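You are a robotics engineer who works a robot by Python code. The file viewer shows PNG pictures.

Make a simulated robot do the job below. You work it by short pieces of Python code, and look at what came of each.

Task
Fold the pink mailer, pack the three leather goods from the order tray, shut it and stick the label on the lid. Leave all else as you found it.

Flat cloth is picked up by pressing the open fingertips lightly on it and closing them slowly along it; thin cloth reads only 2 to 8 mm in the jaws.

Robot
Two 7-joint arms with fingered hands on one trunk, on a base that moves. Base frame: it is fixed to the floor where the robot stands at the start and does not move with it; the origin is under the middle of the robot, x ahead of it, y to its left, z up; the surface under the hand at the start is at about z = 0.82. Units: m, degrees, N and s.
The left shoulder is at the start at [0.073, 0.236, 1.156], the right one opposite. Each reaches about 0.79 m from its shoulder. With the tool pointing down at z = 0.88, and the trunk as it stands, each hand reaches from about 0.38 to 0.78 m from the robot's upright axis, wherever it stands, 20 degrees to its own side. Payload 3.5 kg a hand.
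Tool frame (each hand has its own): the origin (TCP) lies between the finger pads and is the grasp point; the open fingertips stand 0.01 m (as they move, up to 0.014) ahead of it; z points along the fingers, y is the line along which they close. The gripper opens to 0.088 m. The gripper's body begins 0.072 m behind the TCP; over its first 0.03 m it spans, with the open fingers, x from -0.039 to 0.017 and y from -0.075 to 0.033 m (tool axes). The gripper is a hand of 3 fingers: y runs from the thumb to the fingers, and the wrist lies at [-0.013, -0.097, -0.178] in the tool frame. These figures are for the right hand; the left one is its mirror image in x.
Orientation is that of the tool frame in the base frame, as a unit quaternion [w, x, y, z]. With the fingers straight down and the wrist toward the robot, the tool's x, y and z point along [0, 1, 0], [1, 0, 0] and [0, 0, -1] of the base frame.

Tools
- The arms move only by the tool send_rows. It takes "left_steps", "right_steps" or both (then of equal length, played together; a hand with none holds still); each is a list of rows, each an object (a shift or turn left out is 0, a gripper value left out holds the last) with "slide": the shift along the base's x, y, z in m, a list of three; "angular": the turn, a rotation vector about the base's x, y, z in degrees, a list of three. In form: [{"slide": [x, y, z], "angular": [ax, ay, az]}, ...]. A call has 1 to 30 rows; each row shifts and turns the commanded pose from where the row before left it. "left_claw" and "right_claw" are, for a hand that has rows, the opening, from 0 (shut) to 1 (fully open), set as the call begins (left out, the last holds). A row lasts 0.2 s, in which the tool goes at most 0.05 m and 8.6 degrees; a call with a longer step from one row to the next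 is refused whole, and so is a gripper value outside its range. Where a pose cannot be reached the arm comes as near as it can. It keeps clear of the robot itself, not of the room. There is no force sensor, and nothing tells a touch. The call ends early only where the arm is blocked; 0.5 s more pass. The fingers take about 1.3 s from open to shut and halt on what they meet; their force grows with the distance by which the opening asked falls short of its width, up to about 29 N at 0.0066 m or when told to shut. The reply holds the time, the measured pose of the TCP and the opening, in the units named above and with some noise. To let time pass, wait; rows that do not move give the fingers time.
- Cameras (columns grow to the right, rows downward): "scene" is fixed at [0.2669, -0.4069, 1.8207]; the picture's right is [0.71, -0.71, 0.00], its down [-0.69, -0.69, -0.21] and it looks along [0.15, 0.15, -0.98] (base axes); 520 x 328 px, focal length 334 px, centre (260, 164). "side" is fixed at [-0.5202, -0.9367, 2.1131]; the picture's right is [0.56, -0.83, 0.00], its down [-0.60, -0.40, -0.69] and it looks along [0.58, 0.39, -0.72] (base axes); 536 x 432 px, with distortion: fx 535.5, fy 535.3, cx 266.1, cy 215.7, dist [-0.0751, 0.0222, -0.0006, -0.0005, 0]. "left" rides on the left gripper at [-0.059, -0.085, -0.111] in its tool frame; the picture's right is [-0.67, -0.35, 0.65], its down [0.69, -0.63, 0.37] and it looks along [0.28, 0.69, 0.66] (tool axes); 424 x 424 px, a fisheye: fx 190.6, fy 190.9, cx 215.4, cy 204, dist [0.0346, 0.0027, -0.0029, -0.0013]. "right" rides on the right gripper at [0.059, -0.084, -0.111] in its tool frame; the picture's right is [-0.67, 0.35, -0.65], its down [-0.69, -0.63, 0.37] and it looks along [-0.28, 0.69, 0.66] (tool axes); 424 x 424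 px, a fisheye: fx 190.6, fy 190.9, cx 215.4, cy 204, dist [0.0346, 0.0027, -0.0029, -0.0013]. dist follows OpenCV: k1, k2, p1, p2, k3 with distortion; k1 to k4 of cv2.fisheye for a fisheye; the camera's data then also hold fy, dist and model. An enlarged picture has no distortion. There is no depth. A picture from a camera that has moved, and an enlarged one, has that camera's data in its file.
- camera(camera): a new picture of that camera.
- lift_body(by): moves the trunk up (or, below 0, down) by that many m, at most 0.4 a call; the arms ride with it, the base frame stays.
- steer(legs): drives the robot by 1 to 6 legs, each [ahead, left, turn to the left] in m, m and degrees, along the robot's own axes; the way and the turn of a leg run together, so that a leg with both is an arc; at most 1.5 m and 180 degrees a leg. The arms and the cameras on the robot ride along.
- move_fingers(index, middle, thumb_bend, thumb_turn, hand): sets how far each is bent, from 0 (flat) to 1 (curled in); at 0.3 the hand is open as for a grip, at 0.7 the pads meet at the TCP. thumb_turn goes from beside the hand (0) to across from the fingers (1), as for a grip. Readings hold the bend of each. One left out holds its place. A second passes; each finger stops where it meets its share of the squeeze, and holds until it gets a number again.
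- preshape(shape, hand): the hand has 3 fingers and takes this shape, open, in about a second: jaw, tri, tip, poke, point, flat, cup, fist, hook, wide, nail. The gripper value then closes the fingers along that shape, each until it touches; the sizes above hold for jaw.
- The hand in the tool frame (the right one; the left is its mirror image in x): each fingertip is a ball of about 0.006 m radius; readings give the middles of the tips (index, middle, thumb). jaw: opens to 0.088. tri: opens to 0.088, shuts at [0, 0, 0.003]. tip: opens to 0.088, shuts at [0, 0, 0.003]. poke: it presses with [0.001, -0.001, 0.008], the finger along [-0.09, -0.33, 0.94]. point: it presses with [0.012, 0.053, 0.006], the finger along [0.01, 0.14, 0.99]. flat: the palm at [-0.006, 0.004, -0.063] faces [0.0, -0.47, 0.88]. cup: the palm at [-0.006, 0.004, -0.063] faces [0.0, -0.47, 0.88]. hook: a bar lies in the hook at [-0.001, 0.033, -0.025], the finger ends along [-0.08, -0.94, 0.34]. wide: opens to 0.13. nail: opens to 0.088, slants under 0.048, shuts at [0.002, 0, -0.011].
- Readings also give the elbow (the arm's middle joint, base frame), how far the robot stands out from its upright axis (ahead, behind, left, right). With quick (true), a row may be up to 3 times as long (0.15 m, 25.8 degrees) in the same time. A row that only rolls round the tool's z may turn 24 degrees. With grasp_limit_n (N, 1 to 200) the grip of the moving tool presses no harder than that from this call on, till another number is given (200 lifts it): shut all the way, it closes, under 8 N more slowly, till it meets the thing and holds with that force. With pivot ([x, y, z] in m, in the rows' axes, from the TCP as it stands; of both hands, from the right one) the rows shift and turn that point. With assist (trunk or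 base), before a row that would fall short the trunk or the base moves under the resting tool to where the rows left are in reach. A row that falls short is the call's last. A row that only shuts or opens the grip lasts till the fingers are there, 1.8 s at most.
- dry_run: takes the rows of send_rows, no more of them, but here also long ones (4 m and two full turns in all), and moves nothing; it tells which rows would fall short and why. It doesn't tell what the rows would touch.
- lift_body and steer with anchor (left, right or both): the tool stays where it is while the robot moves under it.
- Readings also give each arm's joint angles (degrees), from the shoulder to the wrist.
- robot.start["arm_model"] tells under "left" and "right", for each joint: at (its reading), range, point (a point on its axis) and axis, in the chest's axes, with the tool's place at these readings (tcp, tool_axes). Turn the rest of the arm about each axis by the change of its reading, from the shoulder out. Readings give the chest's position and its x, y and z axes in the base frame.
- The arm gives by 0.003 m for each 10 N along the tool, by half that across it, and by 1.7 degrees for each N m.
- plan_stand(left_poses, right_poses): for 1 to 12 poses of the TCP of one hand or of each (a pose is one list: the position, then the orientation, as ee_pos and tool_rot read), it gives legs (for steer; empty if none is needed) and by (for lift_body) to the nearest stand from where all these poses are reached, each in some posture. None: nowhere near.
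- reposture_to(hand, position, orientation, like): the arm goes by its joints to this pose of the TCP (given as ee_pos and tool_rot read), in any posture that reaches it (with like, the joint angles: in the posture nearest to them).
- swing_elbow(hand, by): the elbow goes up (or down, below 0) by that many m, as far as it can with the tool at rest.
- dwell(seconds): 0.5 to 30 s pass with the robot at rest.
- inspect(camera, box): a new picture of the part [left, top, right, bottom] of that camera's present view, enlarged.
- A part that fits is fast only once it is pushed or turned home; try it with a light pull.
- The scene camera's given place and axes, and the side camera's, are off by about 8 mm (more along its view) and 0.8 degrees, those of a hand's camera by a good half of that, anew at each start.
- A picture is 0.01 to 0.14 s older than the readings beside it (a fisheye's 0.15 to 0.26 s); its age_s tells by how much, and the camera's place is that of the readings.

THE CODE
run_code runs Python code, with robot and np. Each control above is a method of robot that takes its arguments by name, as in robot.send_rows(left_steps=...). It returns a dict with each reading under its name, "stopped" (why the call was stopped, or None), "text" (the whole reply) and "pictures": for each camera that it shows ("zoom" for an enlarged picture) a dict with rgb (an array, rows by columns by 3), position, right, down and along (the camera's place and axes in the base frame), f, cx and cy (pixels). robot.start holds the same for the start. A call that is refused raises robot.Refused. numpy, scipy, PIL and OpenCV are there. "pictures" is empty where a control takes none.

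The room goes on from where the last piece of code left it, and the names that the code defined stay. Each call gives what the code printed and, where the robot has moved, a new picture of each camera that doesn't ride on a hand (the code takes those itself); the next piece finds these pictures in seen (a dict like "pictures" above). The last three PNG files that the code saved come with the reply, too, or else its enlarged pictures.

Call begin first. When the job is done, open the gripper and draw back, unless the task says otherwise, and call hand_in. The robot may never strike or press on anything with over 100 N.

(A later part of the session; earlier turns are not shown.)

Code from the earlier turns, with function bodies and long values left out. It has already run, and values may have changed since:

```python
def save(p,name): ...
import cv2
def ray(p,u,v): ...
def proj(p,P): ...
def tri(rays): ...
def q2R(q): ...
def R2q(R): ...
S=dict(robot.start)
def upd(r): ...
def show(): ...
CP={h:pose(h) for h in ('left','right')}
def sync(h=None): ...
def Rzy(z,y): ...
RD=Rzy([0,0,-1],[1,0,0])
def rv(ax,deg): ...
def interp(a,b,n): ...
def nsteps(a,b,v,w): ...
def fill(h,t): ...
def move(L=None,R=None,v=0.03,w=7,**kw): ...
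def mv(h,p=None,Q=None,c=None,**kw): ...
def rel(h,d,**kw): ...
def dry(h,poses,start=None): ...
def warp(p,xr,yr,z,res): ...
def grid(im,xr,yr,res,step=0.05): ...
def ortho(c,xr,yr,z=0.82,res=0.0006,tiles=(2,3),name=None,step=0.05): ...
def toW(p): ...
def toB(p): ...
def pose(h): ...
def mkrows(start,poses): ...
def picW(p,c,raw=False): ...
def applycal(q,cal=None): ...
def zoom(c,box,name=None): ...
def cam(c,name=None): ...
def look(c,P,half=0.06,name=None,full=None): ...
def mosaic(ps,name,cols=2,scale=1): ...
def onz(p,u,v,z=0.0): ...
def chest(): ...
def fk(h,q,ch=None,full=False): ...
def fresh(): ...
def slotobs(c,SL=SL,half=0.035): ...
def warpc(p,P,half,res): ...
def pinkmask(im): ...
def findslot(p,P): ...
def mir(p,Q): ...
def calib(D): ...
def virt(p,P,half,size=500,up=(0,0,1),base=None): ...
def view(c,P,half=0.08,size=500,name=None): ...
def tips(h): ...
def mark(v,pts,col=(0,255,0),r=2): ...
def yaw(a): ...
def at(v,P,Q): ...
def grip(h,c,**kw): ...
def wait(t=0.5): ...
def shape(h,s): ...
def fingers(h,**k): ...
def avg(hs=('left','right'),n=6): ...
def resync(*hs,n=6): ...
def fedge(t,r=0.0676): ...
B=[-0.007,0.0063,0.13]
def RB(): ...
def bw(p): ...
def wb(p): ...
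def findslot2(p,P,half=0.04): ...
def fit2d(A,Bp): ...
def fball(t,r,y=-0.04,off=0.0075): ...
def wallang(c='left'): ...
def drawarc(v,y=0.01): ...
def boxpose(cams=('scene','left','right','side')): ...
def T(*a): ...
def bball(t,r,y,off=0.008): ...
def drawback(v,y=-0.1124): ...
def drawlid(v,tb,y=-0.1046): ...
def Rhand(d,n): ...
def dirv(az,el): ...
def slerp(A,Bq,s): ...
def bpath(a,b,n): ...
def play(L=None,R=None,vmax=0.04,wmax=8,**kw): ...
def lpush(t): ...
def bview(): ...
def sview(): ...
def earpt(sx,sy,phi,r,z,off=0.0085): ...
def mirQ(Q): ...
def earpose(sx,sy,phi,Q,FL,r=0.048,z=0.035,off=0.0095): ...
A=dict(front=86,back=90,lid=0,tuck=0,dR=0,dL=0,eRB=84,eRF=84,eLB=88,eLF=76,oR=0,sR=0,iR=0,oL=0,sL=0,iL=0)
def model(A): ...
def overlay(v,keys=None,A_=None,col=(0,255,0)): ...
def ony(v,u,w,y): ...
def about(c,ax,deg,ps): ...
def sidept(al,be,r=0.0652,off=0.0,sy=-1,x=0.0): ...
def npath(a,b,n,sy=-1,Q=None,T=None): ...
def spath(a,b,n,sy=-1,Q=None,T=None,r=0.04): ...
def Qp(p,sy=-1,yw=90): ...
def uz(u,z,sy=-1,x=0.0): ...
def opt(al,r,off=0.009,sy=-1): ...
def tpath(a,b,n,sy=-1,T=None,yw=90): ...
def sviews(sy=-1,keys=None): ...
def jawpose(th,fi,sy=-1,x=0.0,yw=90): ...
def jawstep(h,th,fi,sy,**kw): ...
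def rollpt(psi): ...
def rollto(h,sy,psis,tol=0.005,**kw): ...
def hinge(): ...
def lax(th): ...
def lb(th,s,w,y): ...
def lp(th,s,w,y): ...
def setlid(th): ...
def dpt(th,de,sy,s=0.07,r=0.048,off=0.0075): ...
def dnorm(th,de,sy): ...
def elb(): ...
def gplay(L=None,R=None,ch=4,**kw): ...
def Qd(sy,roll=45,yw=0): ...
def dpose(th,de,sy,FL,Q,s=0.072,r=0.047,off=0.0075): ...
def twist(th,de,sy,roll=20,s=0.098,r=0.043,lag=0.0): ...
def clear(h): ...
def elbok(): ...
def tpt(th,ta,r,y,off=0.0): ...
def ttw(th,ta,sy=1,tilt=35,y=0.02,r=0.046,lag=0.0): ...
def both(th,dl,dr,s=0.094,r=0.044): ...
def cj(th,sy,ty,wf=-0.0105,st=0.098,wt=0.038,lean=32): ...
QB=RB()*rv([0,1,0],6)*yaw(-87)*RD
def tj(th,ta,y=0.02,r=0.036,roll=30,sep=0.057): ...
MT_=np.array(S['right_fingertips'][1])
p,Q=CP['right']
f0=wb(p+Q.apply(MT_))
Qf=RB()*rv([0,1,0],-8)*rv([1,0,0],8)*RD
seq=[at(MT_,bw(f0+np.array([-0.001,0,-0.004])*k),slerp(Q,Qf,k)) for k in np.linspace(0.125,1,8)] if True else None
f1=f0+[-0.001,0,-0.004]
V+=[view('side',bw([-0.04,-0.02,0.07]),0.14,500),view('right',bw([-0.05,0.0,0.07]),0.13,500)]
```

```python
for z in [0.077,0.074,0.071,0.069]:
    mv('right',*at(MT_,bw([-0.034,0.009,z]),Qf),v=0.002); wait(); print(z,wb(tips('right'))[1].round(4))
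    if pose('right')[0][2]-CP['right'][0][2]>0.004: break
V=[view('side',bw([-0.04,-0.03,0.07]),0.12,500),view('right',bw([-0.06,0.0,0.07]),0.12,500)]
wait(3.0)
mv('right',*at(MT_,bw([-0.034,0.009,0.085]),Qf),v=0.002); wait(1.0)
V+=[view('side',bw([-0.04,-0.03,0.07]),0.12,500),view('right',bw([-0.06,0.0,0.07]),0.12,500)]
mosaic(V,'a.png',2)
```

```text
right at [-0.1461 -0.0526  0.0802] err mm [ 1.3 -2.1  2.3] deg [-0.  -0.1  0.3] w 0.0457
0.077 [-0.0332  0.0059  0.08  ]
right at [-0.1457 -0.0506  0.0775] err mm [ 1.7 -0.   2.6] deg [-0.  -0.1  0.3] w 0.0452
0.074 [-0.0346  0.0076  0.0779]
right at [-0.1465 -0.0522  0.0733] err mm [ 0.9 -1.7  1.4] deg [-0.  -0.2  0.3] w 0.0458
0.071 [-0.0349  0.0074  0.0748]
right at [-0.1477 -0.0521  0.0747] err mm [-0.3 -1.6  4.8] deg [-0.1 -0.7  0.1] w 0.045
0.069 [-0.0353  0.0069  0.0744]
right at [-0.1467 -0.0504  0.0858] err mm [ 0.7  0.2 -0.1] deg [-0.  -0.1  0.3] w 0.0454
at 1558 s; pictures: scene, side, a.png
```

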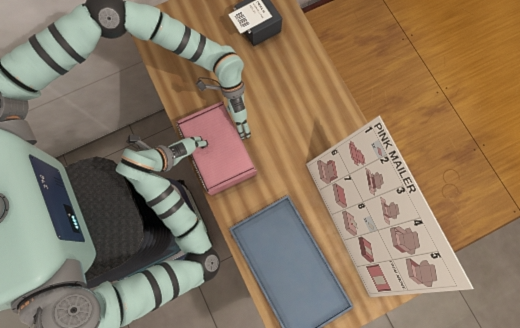

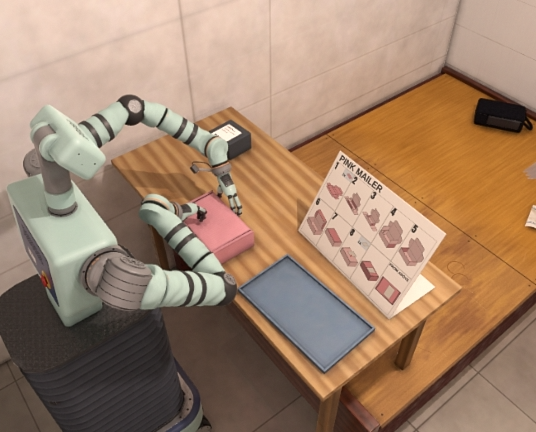

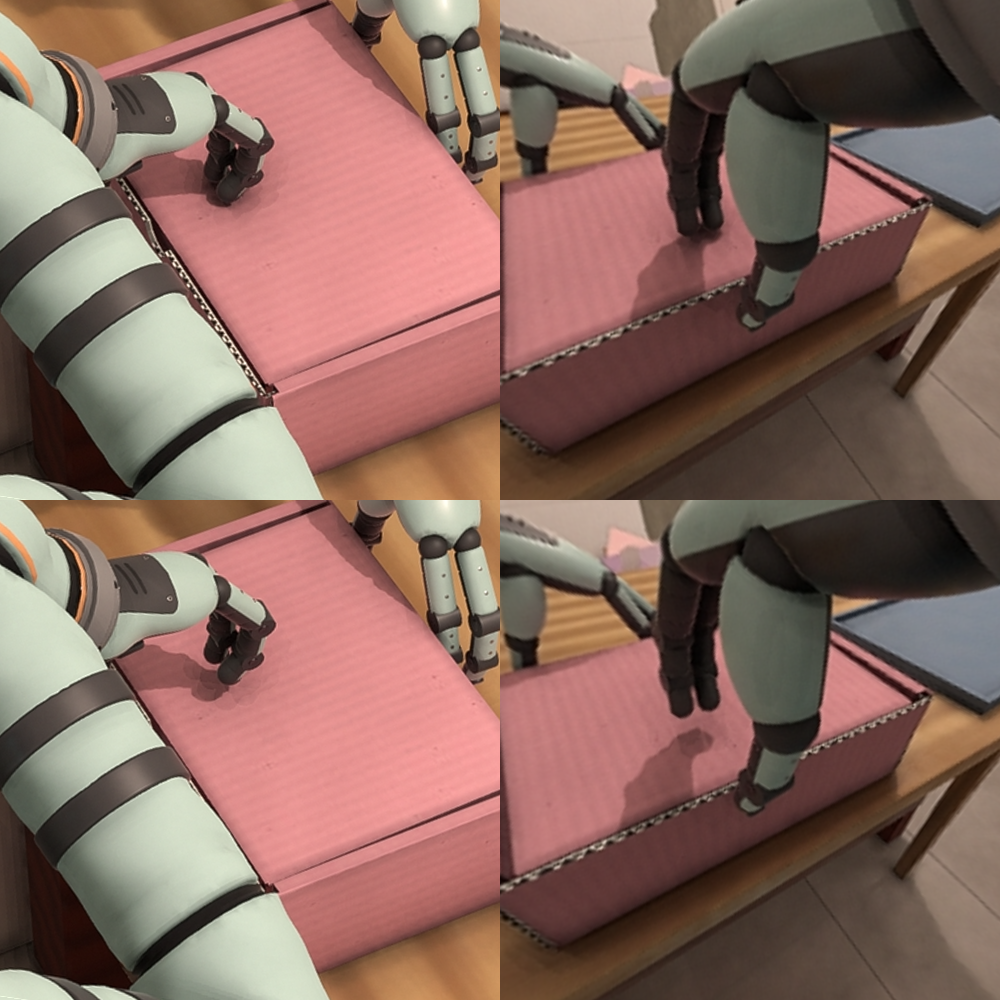

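```python
mv('left',bw([0.105,0.047,0.045]),None,v=0.008,quiet=True)
gplay(L=interp(CP['left'],(bw([0.10,0.08,0.14]),QB),4))
gplay(R=interp(CP['right'],(CP['right'][0]+[0,-0.02,0.06],Qf),3))
gplay(L=interp(CP['left'],(np.array([0.02,0.2,0.17]),yaw(-20)*RD),10),R=interp(CP['right'],(np.array([-0.03,-0.42,0.15]),yaw(0)*rv([0,1,0],-25)*RD),10),lc=0.6); wait()
print(elb())
setlid(0); A['tuck']=88
V=[view('scene',[0.16,-0.55,0.07],0.11,700),view('side',[0.16,-0.55,0.07],0.11,700)]
mosaic(V,'a.png',2)
V=[overlay(view(c,bw([0,0,0.05]),0.15,700),['lid','front','base']) for c in ('scene','side')]
mosaic(V,'b.png',2)
VL=[view(c,[0.2,0.27,0.06],0.1,550) for c in ('scene','side','left')]
mosaic(VL,'c.png',3)
```

```text
left at [0.0168 0.0105 0.1408] err mm [-1.5  2.5  0.8] deg [ 0.1 -0.2 -0. ] w 0.0801
right at [-0.1432 -0.0713  0.1472] err mm [ 4.2 -0.7  1.3] deg [ 0.1 -0.1  0.3] w 0.0454
STOPPED: None ['left hand out of reach, approached as far as the arm can: row 2 (row 2: joint 3, 7 at its end (1 is at the shoulder); short by 0.013 m and 5.0 degrees)']
Traceback (most recent call last):
  File "code198", line 5, in <module>
    gplay(L=interp(CP['left'],(np.array([0.02,0.2,0.17]),yaw(-20)*RD),10),R=interp(CP['right'],(np.array([-0.03,-0.42,0.15]),yaw(0)*rv([0,1,0],-25)*RD),10),lc=0.6); wait()
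    ~~~~~^^^^^^^^^^^^^^^^^^^^^^^^^^^^^^^^^^^^^^^^^^^^^^^^^^^^^^^^^^^^^^^^^^^^^^^^^^^^^^^^^^^^^^^^^^^^^^^^^^^^^^^^^^^^^^^^^^^^^^^^^^^^^^^^^^^^^^^^^^^^^^^^^^^^^^^^^^
  File "code161", line 10, in gplay
    play(L=L[i:i+ch] if L else None,R=R[i:i+ch] if R else None,quiet=(i+ch<n),**kw); kw.pop('lc',None); kw.pop('rc',None)
    ~~~~^^^^^^^^^^^^^^^^^^^^^^^^^^^^^^^^^^^^^^^^^^^^^^^^^^^^^^^^^^^^^^^^^^^^^^^^^^^
  File "code61", line 9, in play
    return _play(LL or None,RR or None,**kw)
  File "code44", line 17, in play
    raise RuntimeError('move ended early')
RuntimeError: move ended early
at 1568 s; pictures: scene, side
```

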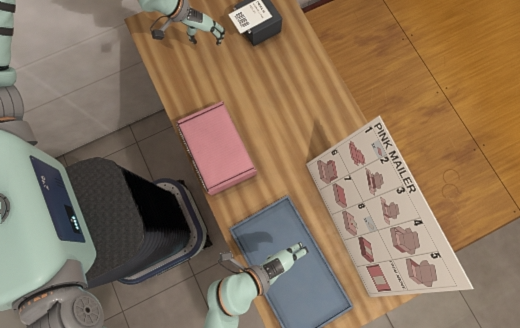

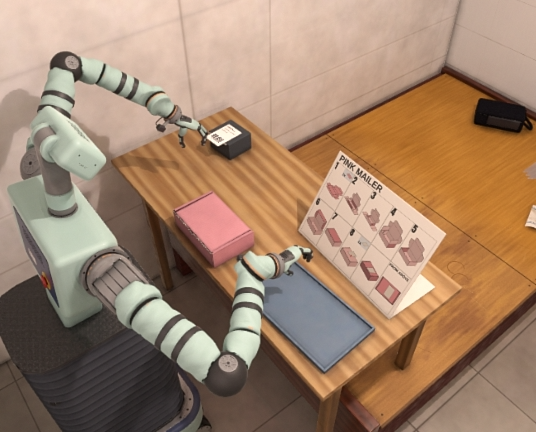

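```python
wait(); sync(); show(); print(elb())
setlid(0); A['tuck']=88
V=[view('right',[0.15,-0.55,0.06],0.11,700),view('side',[0.15,-0.57,0.06],0.09,700)]
mosaic(V,'a.png',2)
V=[overlay(view(c,bw([0,0,0.05]),0.15,700),['lid','front','base']) for c in ('scene','side')]
mosaic(V,'b.png',2)
VL=[view(c,[0.2,0.27,0.06],0.1,600) for c in ('scene','side','left')]
mosaic(VL,'c.png',3)
```

```text
left [0.0206 0.1883 0.1679] x [ 0.42  0.91 -0.01] y [ 0.91 -0.42 -0.01] z [-0.01 -0.01 -1.  ] w 0.0529 jaw 
   j [132.0, 69.3, -148.1, 100.0, -53.4, 16.4, 171.0] elb [0.2786, 0.2927, 1.337]
right [-0.03   -0.4228  0.1505] x [-0.01  1.    0.  ] y [0.91 0.   0.42] z [ 0.42  0.01 -0.91] w 0.0454 jaw 
   j [23.2, 81.7, -23.3, 128.5, 40.1, -61.4, 85.4] elb [-0.1369, -0.5624, 1.105]
t 1569.0 stopped None base [-0.0892, -0.0204, -18.8] chest [-0.0803, -0.0238, 1.1558]
{'left': array([-0.287,  0.314,  0.517]), 'right': array([-0.407, -0.629,  0.285])}
at 1569 s; pictures: scene, side, a.png, b.png, c.png
```

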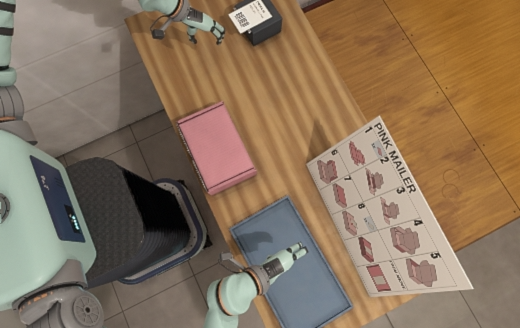

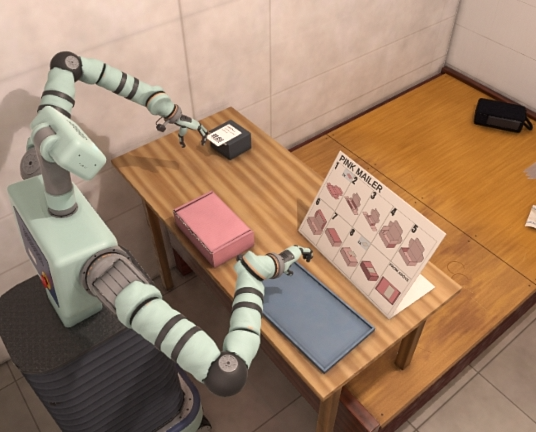

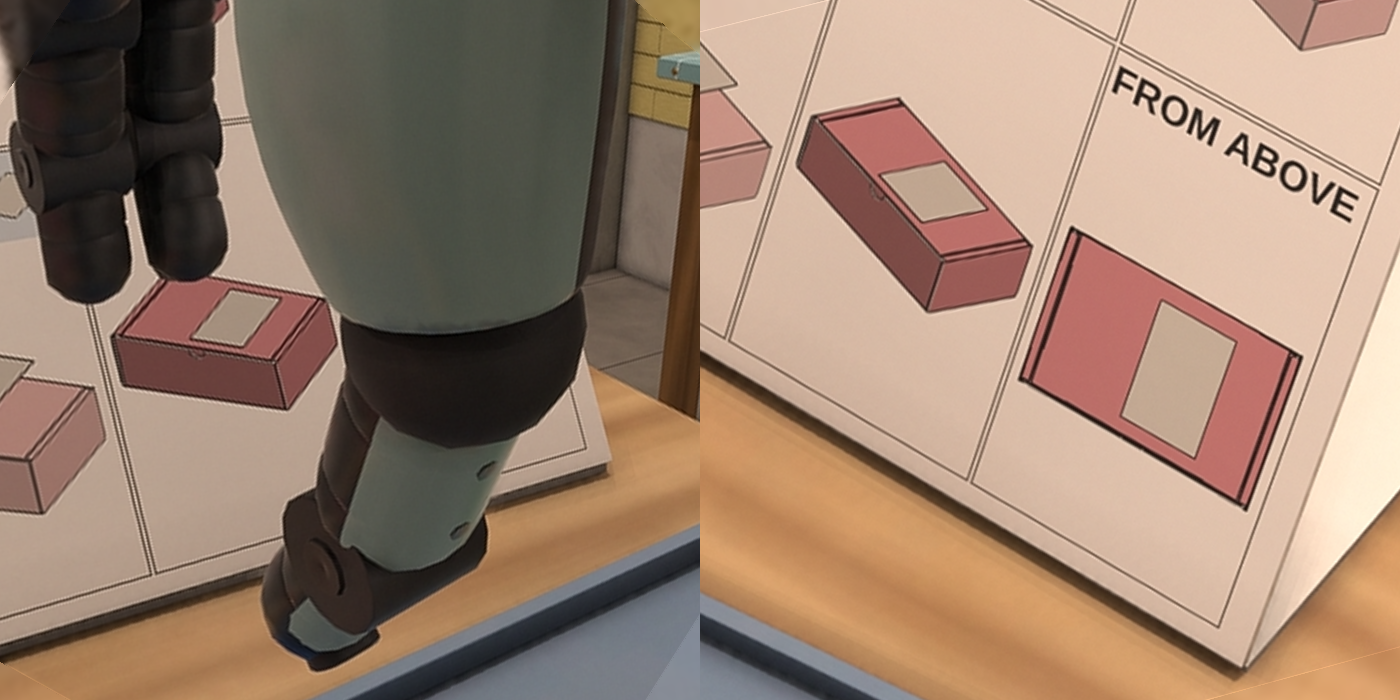

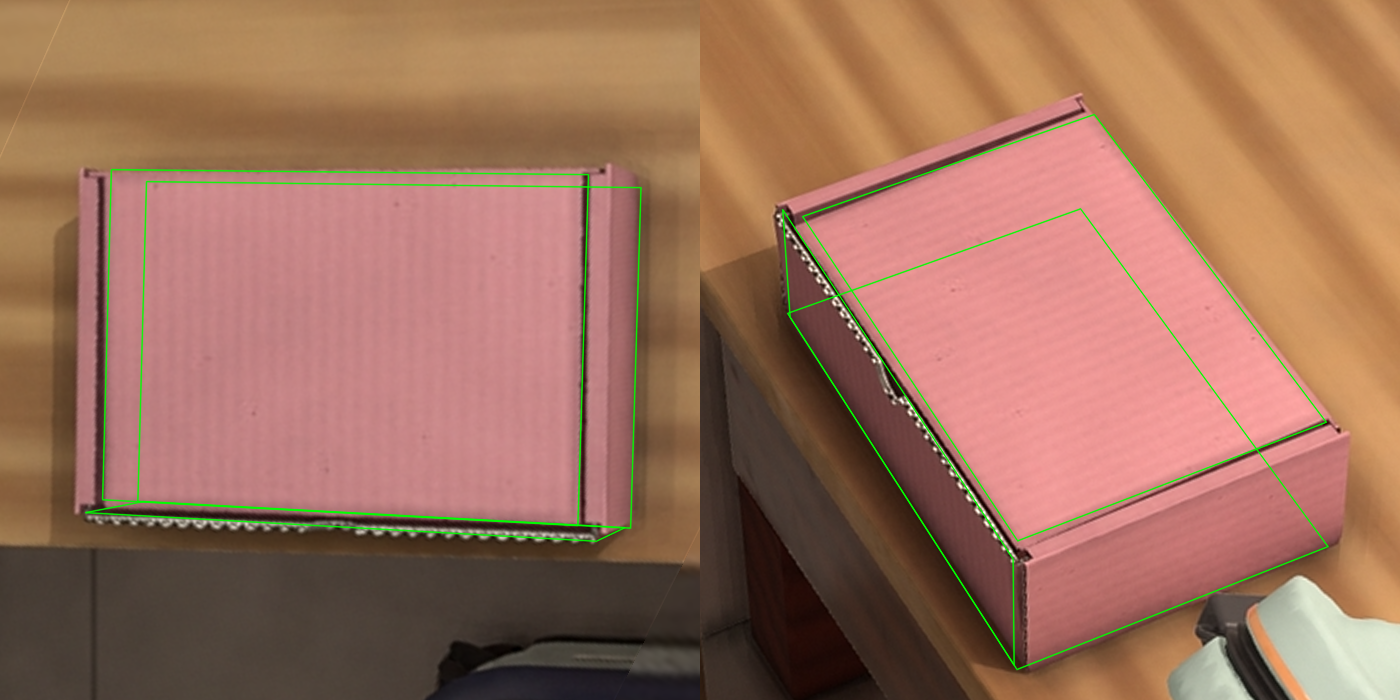

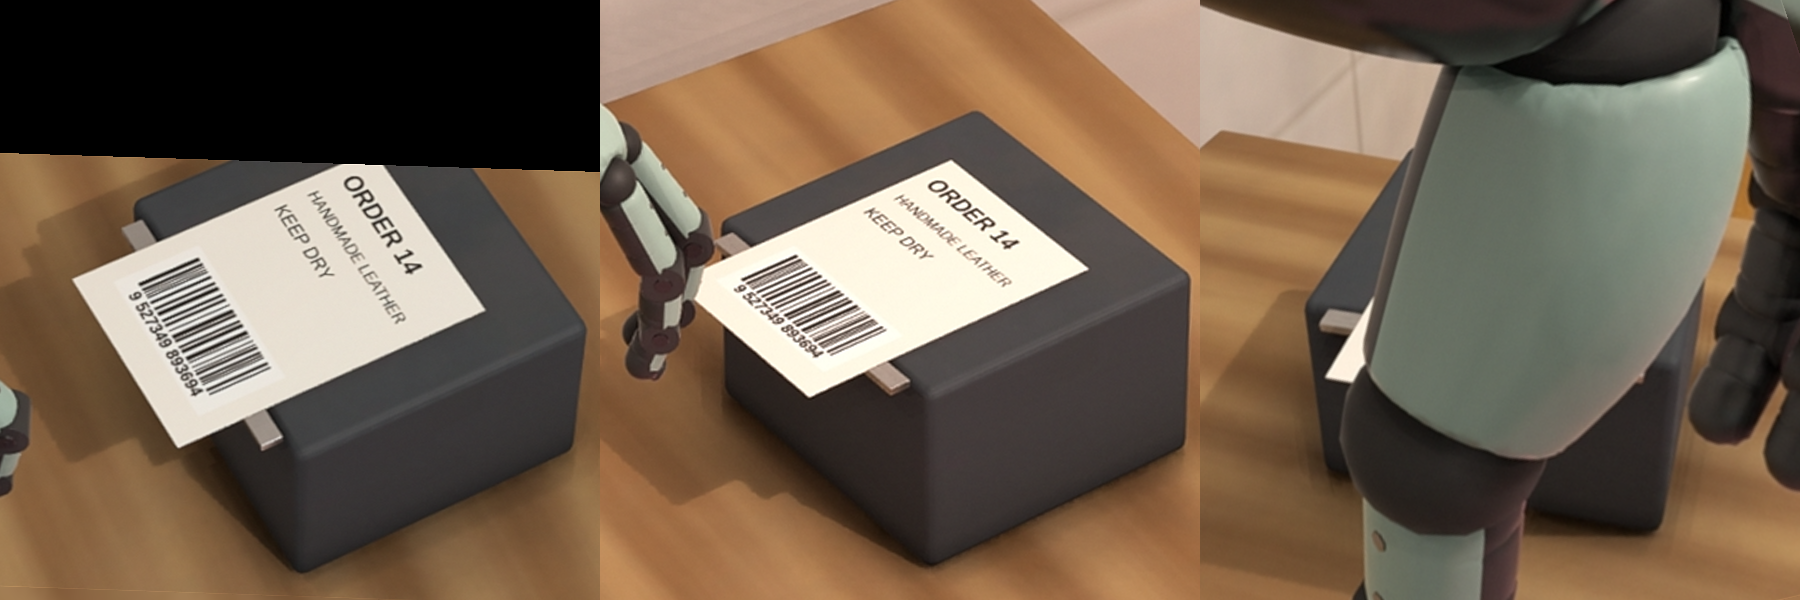

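```python
Hm=cv2.getPerspectiveTransform(np.float32([(372,228),(602,356),(547,510),(319,379)]),np.float32([(0.0753,0.1163),(0.0753,-0.1163),(-0.0753,-0.1163),(-0.0753,0.1163)]))
Lc=cv2.perspectiveTransform(np.float32([[(462,298),(536,341),(494,458),(421,415)]]),Hm)[0]; print(Lc.round(4),Lc.mean(0))
B[:]=[-0.0845,-0.0688,-1.5]
gplay(L=interp(CP['left'],(np.array([0.0,0.12,0.17]),yaw(-55)*RD),6)); wait()
VL=[view(c,[0.2,0.27,0.06],0.1,600) for c in ('scene','side','left')]
mosaic(VL,'c.png',3)
```

```text
[[ 0.0589  0.0181]
 [ 0.0575 -0.0571]
 [-0.0577 -0.0567]
 [-0.0567  0.0177]] [ 0.0005 -0.0195]
left at [-0.0014  0.1184  0.1688] err mm [-1.4 -1.6 -1.2] deg [ 0.  -0.   0.1] w 0.0529
at 1572 s; pictures: scene, side, c.png
```

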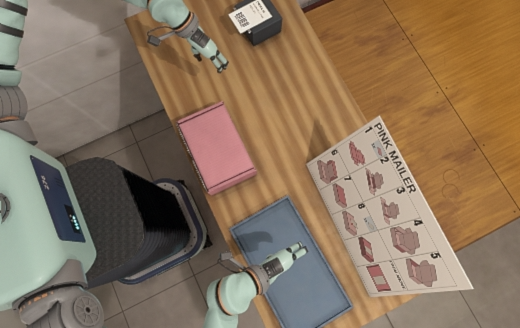

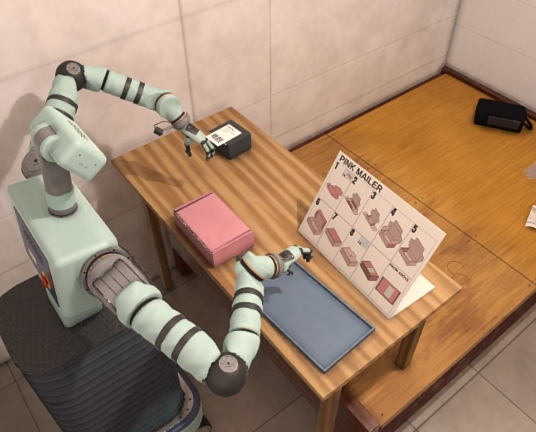

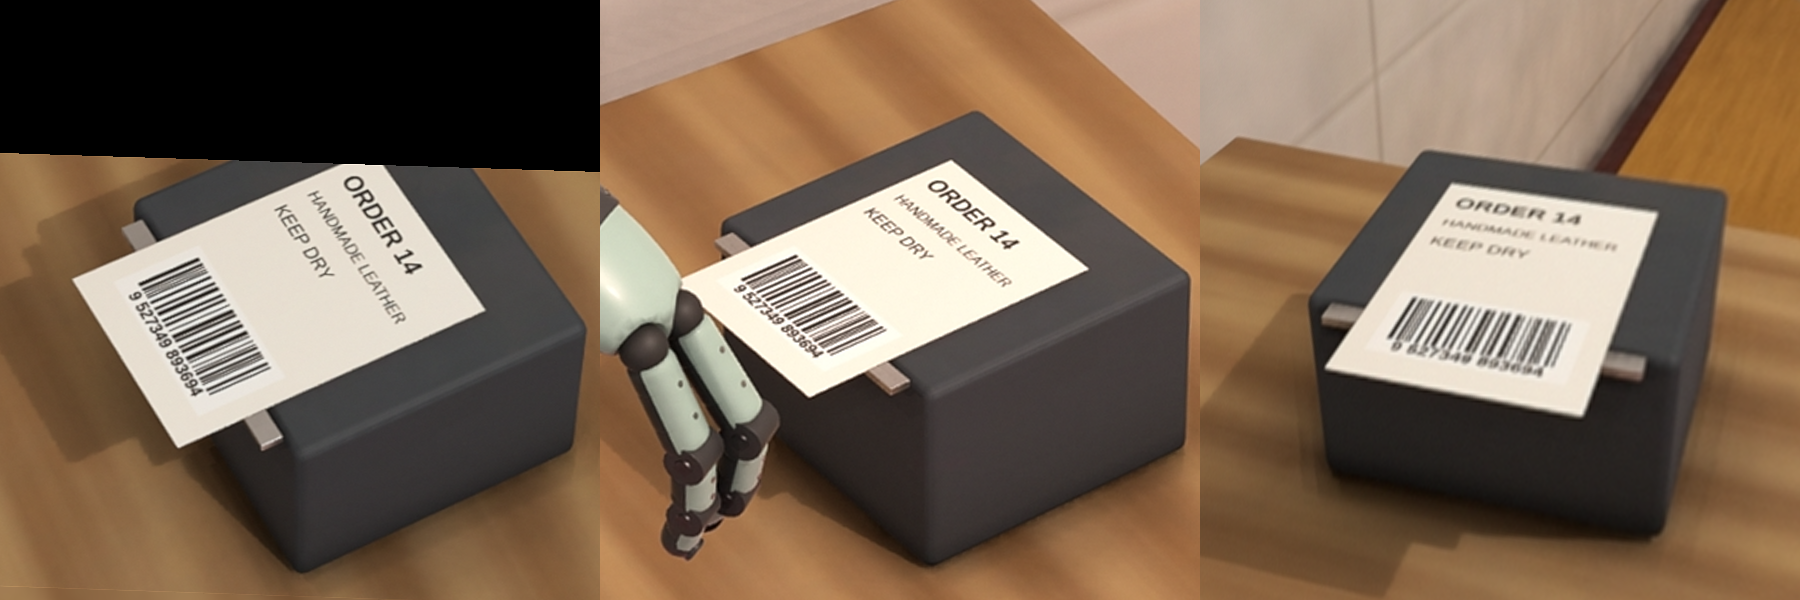

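```python
FRc=T((VL[0],179,448),(VL[1],211,398),(VL[2],385,416)); FLc=T((VL[0],72,279),(VL[2],125,369))
BRc=T((VL[0],485,310),(VL[1],489,269),(VL[2],458,212)); BLc=T((VL[1],351,160),(VL[2],249,184))
bar=T((VL[0],265,447),(VL[1],293,391),(VL[2],444,369)); barL=T((VL[0],122,229),(VL[1],115,239),(VL[2],122,316))
dFR=T((VL[0],303,572),(VL[1],333,566),(VL[2],462,535))
for n,x in zip('FR FL BR BL bar barL dispFR'.split(),(FRc,FLc,BRc,BLc,bar,barL,dFR)): print(n,x)
LP=np.array([FRc[0],FLc[0],BLc[0],BRc[0]]); lc=LP.mean(0); ex=(LP[2]+LP[3]-LP[0]-LP[1])/2; ey=(LP[1]+LP[2]-LP[0]-LP[3])/2
lyaw=np.degrees(np.arctan2(ex[1]-ey[0],ex[0]+ey[1])); print(lc,np.linalg.norm(ex),np.linalg.norm(ey),lyaw)
fe=(LP[0]+LP[1])/2
for nm,Q in [('thumb below',yaw(lyaw)*rv([0,1,0],-90)*RD),('thumb above',yaw(lyaw)*rv([0,1,0],-90)*yaw(180)*RD)]:
    print(nm,Q.as_matrix().round(2).tolist())
```

```text
FR (array([0.1361, 0.2212, 0.0764]), array([0.6, 1. , 1.5]))
FL (array([0.1305, 0.2978, 0.0741]), array([1., 1.]))
BR (array([0.2487, 0.2304, 0.0773]), array([0.2, 1.4, 1.3]))
BL (array([0.2437, 0.3075, 0.0758]), array([1.6, 1.6]))
bar (array([0.1614, 0.2113, 0.076 ]), array([0.4, 0.6, 0.7]))
barL (array([0.1528, 0.3104, 0.076 ]), array([0.4, 1.8, 1.6]))
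dispFR (array([0.1713, 0.2031, 0.004 ]), array([0.9, 0.5, 1.4]))
[0.1897 0.2643 0.0759] 0.11329188524004885 0.07707508461218636 4.463306170989461
thumb below [[-0.08, 0.0, 1.0], [1.0, 0.0, 0.08], [0.0, 1.0, -0.0]]
thumb above [[0.08, -0.0, 1.0], [-1.0, 0.0, 0.08], [-0.0, -1.0, -0.0]]
at 1572 s; pictures: none, as the robot has not moved
```

```python
show()
def Qlab(al,yw=0): return yaw(lyaw+yw)*rv([0,1,0],-(90-al))*RD
ul=yaw(lyaw).apply([1,0,0]); pin=fe+0.013*ul
for al in (25,32,40):
    for yw in (0,-20):
        Q=Qlab(al,yw)
        print(al,yw,(pin+Q.apply([0.013,-0.097,-0.178])).round(3),dry('left',[(np.array([0.03,0.2,0.17]),Q),(pin-0.05*ul,Q),(pin,Q)]).split('\n')[0])
print(robot.start['arm_model']['left']['range'])
Qu=yaw(lyaw)*rv([0,1,0],-90)*yaw(180)*RD
print(dry('left',[(np.array([0.03,0.2,0.17]),Qu),(pin-0.05*ul,Qu),(pin,Qu)]).split('\n')[0])
```

```text
left [-0.0009  0.1184  0.1691] x [ 0.82  0.58 -0.  ] y [ 0.58 -0.82 -0.  ] z [-0. -0. -1.] w 0.0529 jaw 
   j [117.8, 72.8, -123.5, 99.3, -50.1, 33.0, 134.1] elb [0.2979, 0.3081, 1.2938]
right [-0.0305 -0.4228  0.1485] x [-0.  1. -0.] y [0.91 0.   0.43] z [ 0.43  0.   -0.91] w 0.0454 jaw 
   j [23.0, 81.4, -23.2, 128.7, 39.3, -61.6, 85.6] elb [-0.1355, -0.5619, 1.1091]
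t 1571.7 stopped None base [-0.0892, -0.0204, -18.8] chest [-0.08, -0.0239, 1.1558]
25 0 [-0.056  0.258  0.063] every row is in reach
25 -20 [-0.045  0.327  0.063] every row is in reach
32 0 [-0.056  0.258  0.087] every row is in reach
32 -20 [-0.045  0.327  0.087] every row is in reach
40 0 [-0.053  0.258  0.115] every row is in reach
40 -20 [-0.042  0.326  0.115] every row is in reach
[[-66.0, 170.0], [-23.0, 147.0], [-147.0, 147.0], [2.0, 144.0], [-164.0, 164.0], [-164.0, 164.0], [-172.0, 172.0]]
left hand would fall short: row 1, 2, 3 (row 1: joint 5 at its end (1 is at the shoulder); short by 0.005 m and 10.0 degrees; another posture of the arm reaches the last pose; with assist the robot looks for a place from which the rows are in reach)
at 1572 s; pictures: scene, side
```

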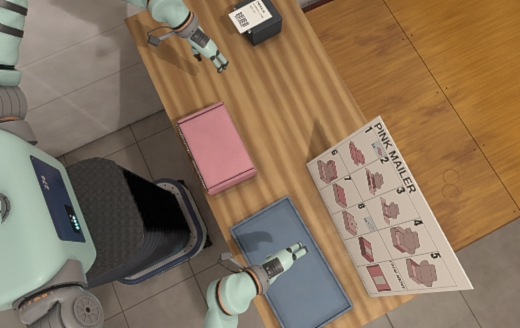

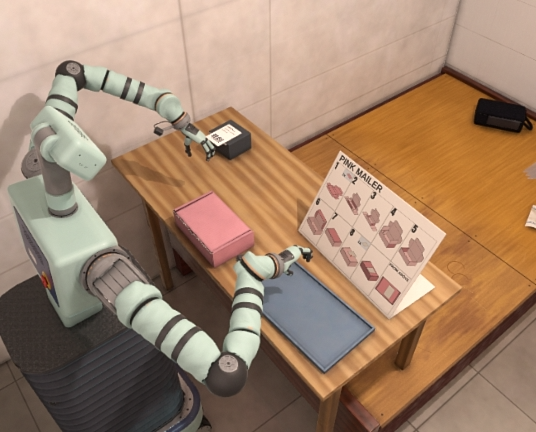

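```python
QP=RB()*rv([0,1,0],-18)*yaw(94)*RD
P=[(bw([-0.125,-0.06,0.13]),QP),(bw([-0.10,0,0.10]),QP),(bw([-0.098,0,0.035]),QP),(bw([-0.008,0.0,0.035]),yaw(1.5)*QP)]
print(dry('right',P).split('\n')[0])
gplay(R=interp(CP['right'],P[0],12),rc=1.0); gplay(R=interp(CP['right'],P[1],4)); gplay(R=interp(CP['right'],P[2],5),ch=2); wait(); print(wb(tips('right')).round(4),elb())
V=[view(c,bw([-0.05,0,0.05]),0.16,500) for c in ('scene','side','right')]
mosaic(V,'a.png',3)
```

```text
every row is in reach
right at [-0.2126 -0.124   0.1297] err mm [-1.5  1.5 -0.3] deg [0.3 0.1 0.1] w 0.0822
right at [-0.1838 -0.0637  0.1014] err mm [0.7 2.5 1.4] deg [0.4 0.2 0.1] w 0.0822
right at [-0.1816 -0.0656  0.0353] err mm [0.9 0.7 0.3] deg [0.4 0.2 0.1] w 0.0822
[[-0.1043  0.0477  0.0304]
 [-0.0908  0.0511  0.035 ]
 [-0.0937 -0.0486  0.035 ]] {'left': array([-0.273,  0.334,  0.473]), 'right': array([-0.256, -0.44 ,  0.151])}
at 1581 s; pictures: scene, side, a.png
```

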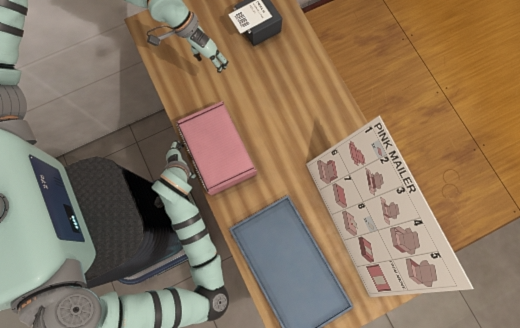

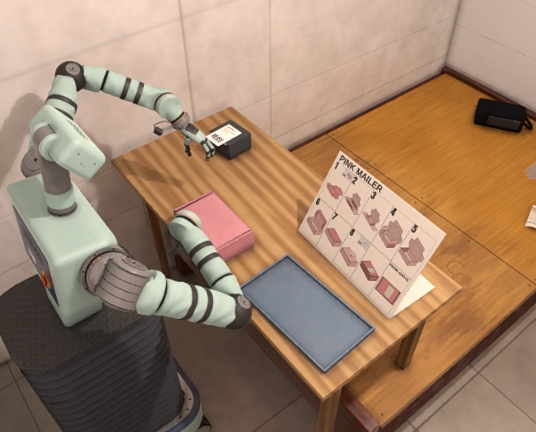

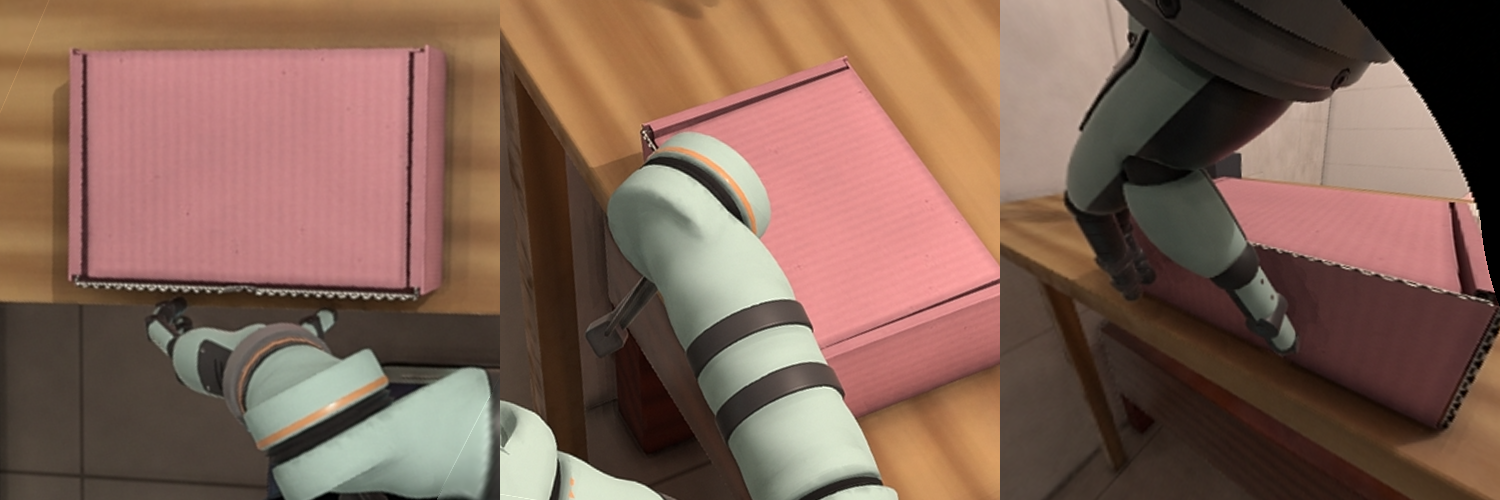

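```python
gplay(R=interp(CP['right'],P[3],12),vmax=0.008); print(elb())
p,Q=CP['right']
gplay(R=interp(CP['right'],(p+[-0.03,0,0.02],Q),2)); gplay(R=interp(CP['right'],(np.array([-0.12,-0.27,0.15]),yaw(70)*RD),8),rc=0.0)
Qa=Qlab(33)
gplay(L=interp(CP['left'],(np.array([0.02,0.24,0.18]),Qa),16),ch=3,lc=0.32); print(elb(),S['left_joint angles'])
gplay(L=interp(CP['left'],(pin-0.06*ul+[0,0,0.02],Qa),6),ch=2); wait(); print(elb(),clear('left'),S['left_joint angles'],S['left_fingertips'])
B[:]=[-0.005,-0.07,0.0]
V=[overlay(view('scene',bw([0,0,0.05]),0.15,550),['lid','front','base']),view('side',pin,0.12,550),view('left',pin,0.08,550)]
mosaic(V,'a.png',3)
```

```text
right at [-0.0936 -0.0669  0.0364] err mm [-1.1  1.7  1.4] deg [ 0.3  0.1 -0.1] w 0.0869
{'left': array([-0.273,  0.334,  0.473]), 'right': array([-0.231, -0.43 ,  0.18 ])}
right at [-0.1238 -0.0662  0.0557] err mm [-1.3  2.4  0.7] deg [ 0.4 -0.1 -0.3] w 0.0868
right at [-0.1199 -0.2669  0.1531] err mm [0.1 3.1 3.1] deg [ 0.2 -0.3  0.1] w 0.028
left at [0.0198 0.2393 0.1772] err mm [-0.2 -0.7 -2.8] deg [-0.1 -0.1  0.1] w 0.0276
{'left': array([-0.324,  0.4  ,  0.385]), 'right': array([-0.314, -0.59 ,  0.282])} [85.2, 85.3, -113.5, 122.0, -11.8, -85.1, 160.4]
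left at [0.086  0.2533 0.096 ] err mm [-0.4 -2.6  0.7] deg [-0.1 -0.1 -0.2] w 0.0276
{'left': array([-0.301,  0.386,  0.295]), 'right': array([-0.313, -0.591,  0.283])} 0.04742935024012454 [61.7, 71.4, -90.7, 96.5, -24.8, -72.2, 158.8] [[-0.0054, 0.0196, 0.004], [0.0095, 0.0203, 0.0025], [0.0, -0.0195, 0.0015]]
at 1598 s; pictures: scene, side, a.png
```

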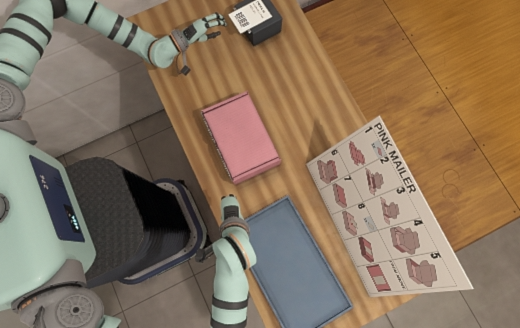

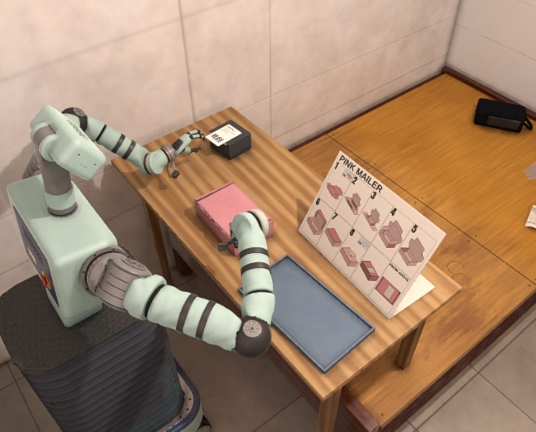

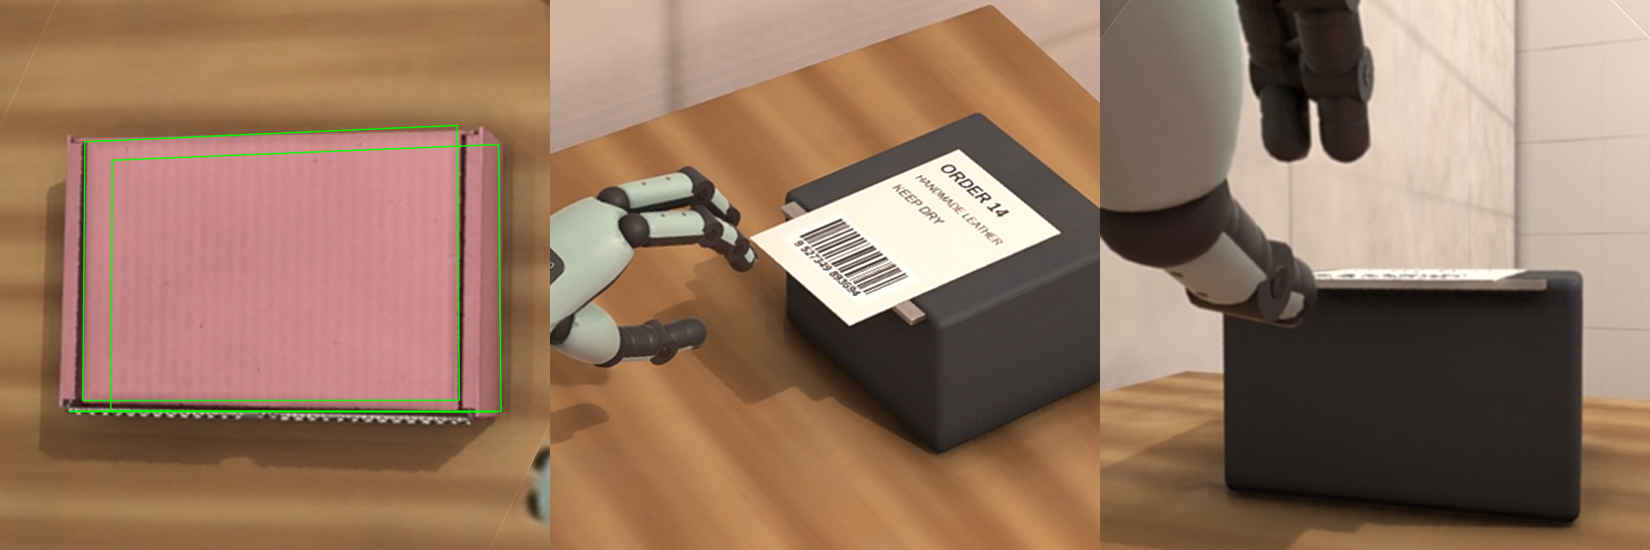

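```python
B[:]=[-0.0075,-0.070,-0.8]
Qa=Qlab(29); resync('left',n=4)
pin=fe+0.015*ul; pin[2]=0.0757
tg=at([0,0,0.003],pin,Qa)
def clear(h):
    e=toW(S[h+'_elbow']); p,Q=pose(h); w=p+Q.apply([0.013 if h=='left' else -0.013,-0.097,-0.178])
    P=e+np.linspace(0,1,12)[:,None]*(w-e)
    return np.hypot(np.maximum(-0.174-P[:,0],0),np.maximum(P[:,2]-(0.012 if h=='right' else -0.012),0)).min()-0.05
gplay(L=interp(CP['left'],(tg[0]-0.04*ul,Qa),6),ch=2); wait(); print(elb(),clear('left'),tips('left').round(4))
V=[mark(view(c,pin,0.06,550),np.array([*LP,pin,*tips('left')]),r=2) for c in ('scene','side','left')]
mosaic(V,'a.png',3)
```

```text
left resync mm [-1.5 -2.3 -1.6] sd [0. 0. 0.]
left at [0.1061 0.2586 0.0772] err mm [0.3 1.2 0. ] deg [-0.  -0.1 -0. ] w 0.0276
{'left': array([-0.296,  0.37 ,  0.257]), 'right': array([-0.317, -0.588,  0.287])} 0.040341045153170246 [[0.1192 0.2541 0.0925]
 [0.1171 0.2689 0.0939]
 [0.0977 0.2578 0.0595]]
at 1603 s; pictures: scene, side, a.png
```

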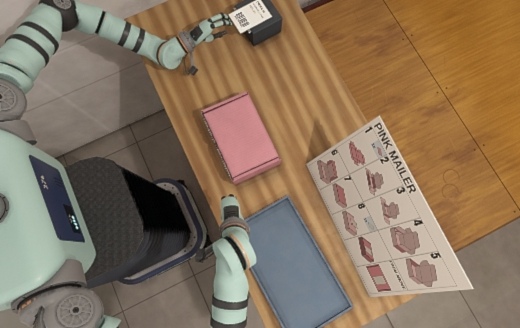

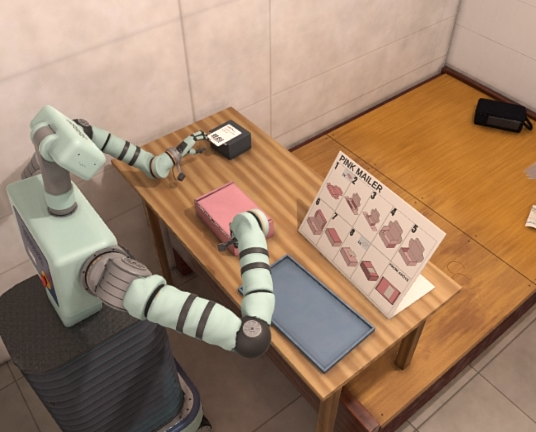

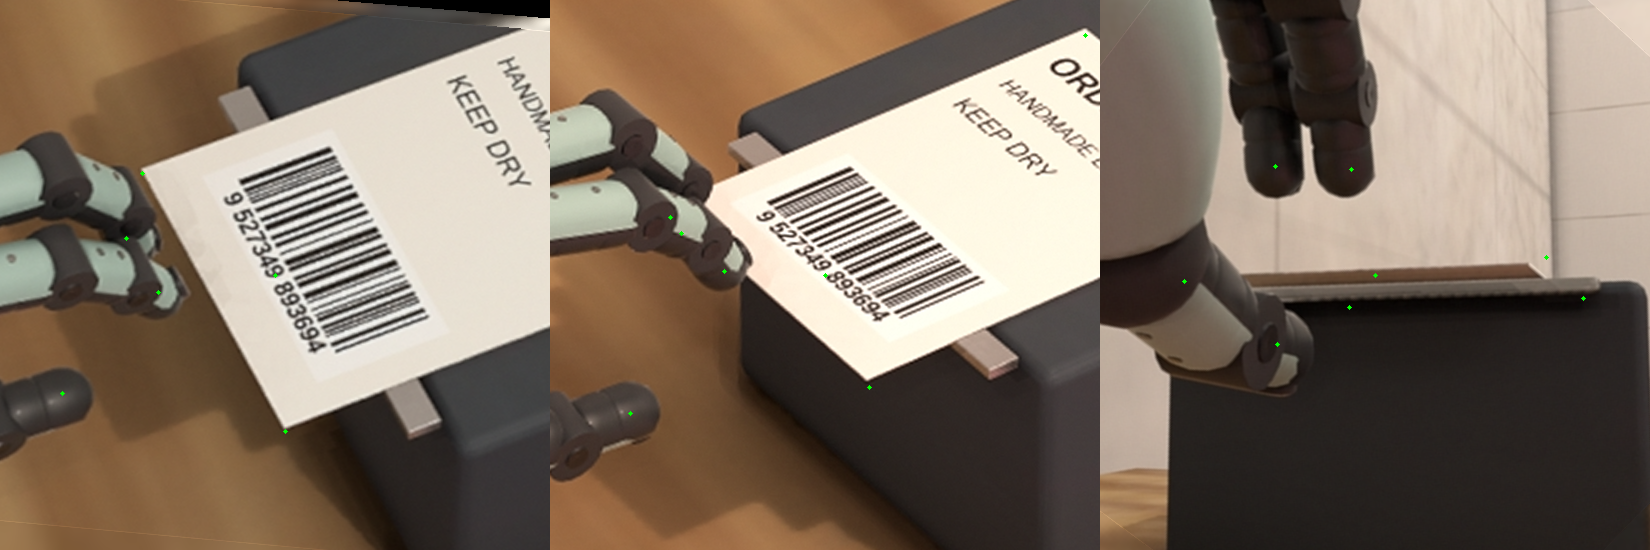

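```python
pin[2]=0.0752; tg=at([0,0,0.003],pin,Qa)
gplay(L=interp(CP['left'],tg,6),ch=3,vmax=0.007); wait(); print(tips('left').round(4))
V=[view(c,pin,0.06,450) for c in ('scene','side','left')]
grip('left',0.0,grasp_limit_n=10); wait(); print(S['left_gripper_width'],S['left_fingertips'],tips('left').round(4))
V+=[view(c,pin+[0.02,0,0],0.075,450) for c in ('scene','side','left')]
mosaic(V,'a.png',3)
```

```text
left at [0.1461 0.2628 0.077 ] err mm [0.4 2.3 0.3] deg [ 0.  -0.1  0. ] w 0.0276
[[0.1591 0.2584 0.0922]
 [0.157  0.2732 0.0936]
 [0.1376 0.2622 0.0592]]
0.0002 [[-0.0066, 0.0024, 0.0039], [0.0088, 0.0049, 0.0033], [-0.0001, -0.007, 0.0018]] [[0.152  0.2575 0.0776]
 [0.1515 0.2729 0.0801]
 [0.1451 0.2635 0.0704]]
at 1607 s; pictures: scene, side, a.png
```

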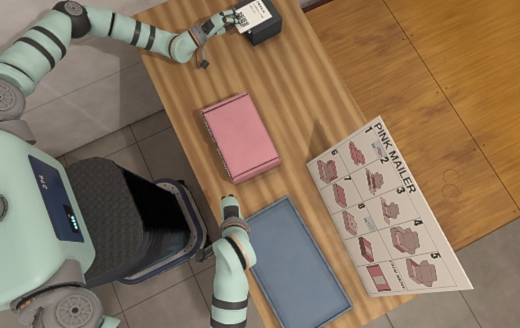

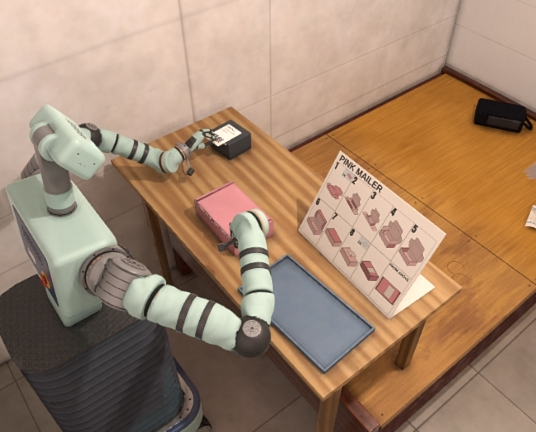

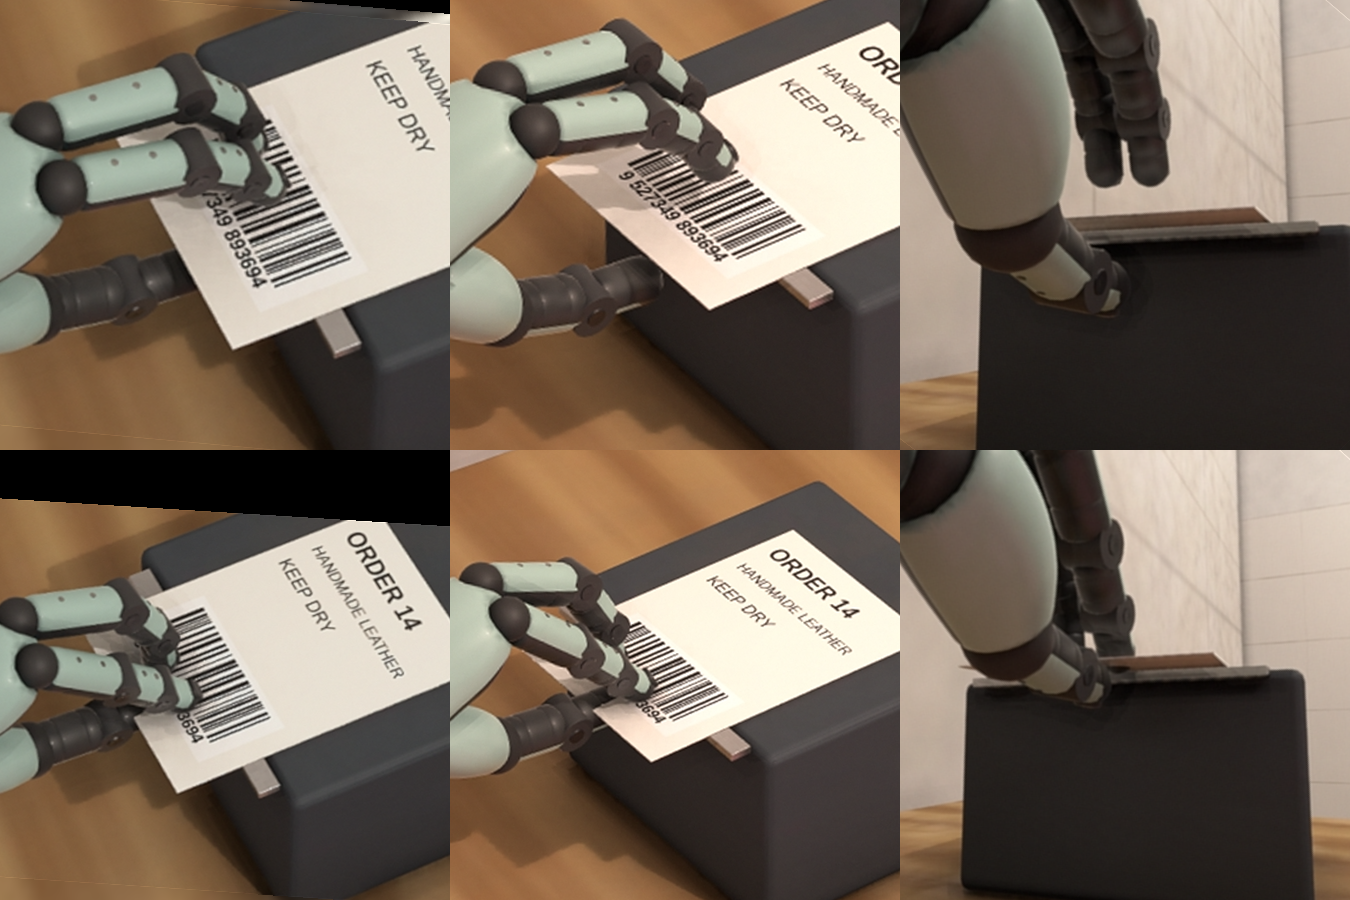

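```python
p0=CP['left'][0].copy()
mv('left',p0-0.02*ul+[0,0,0.002],None,v=0.003); wait(); print(S['left_gripper_width'],S['left_fingertips'])
V=[mark(view(c,pin+[0.02,0,0],0.09,550),np.array([*LP,bar[0],barL[0],dFR[0]]),r=2) for c in ('scene','side','left')]
mosaic(V,'a.png',3)
```

```text
left at [0.1261 0.2615 0.0777] err mm [ 0.4  2.6 -1. ] deg [ 0.  -0.2 -0.1] w 0.0
0.0 [[-0.0033, -0.0003, 0.0036], [0.0093, 0.0024, 0.0018], [-0.0005, -0.0024, 0.001]]
at 1610 s; pictures: scene, side, a.png
```

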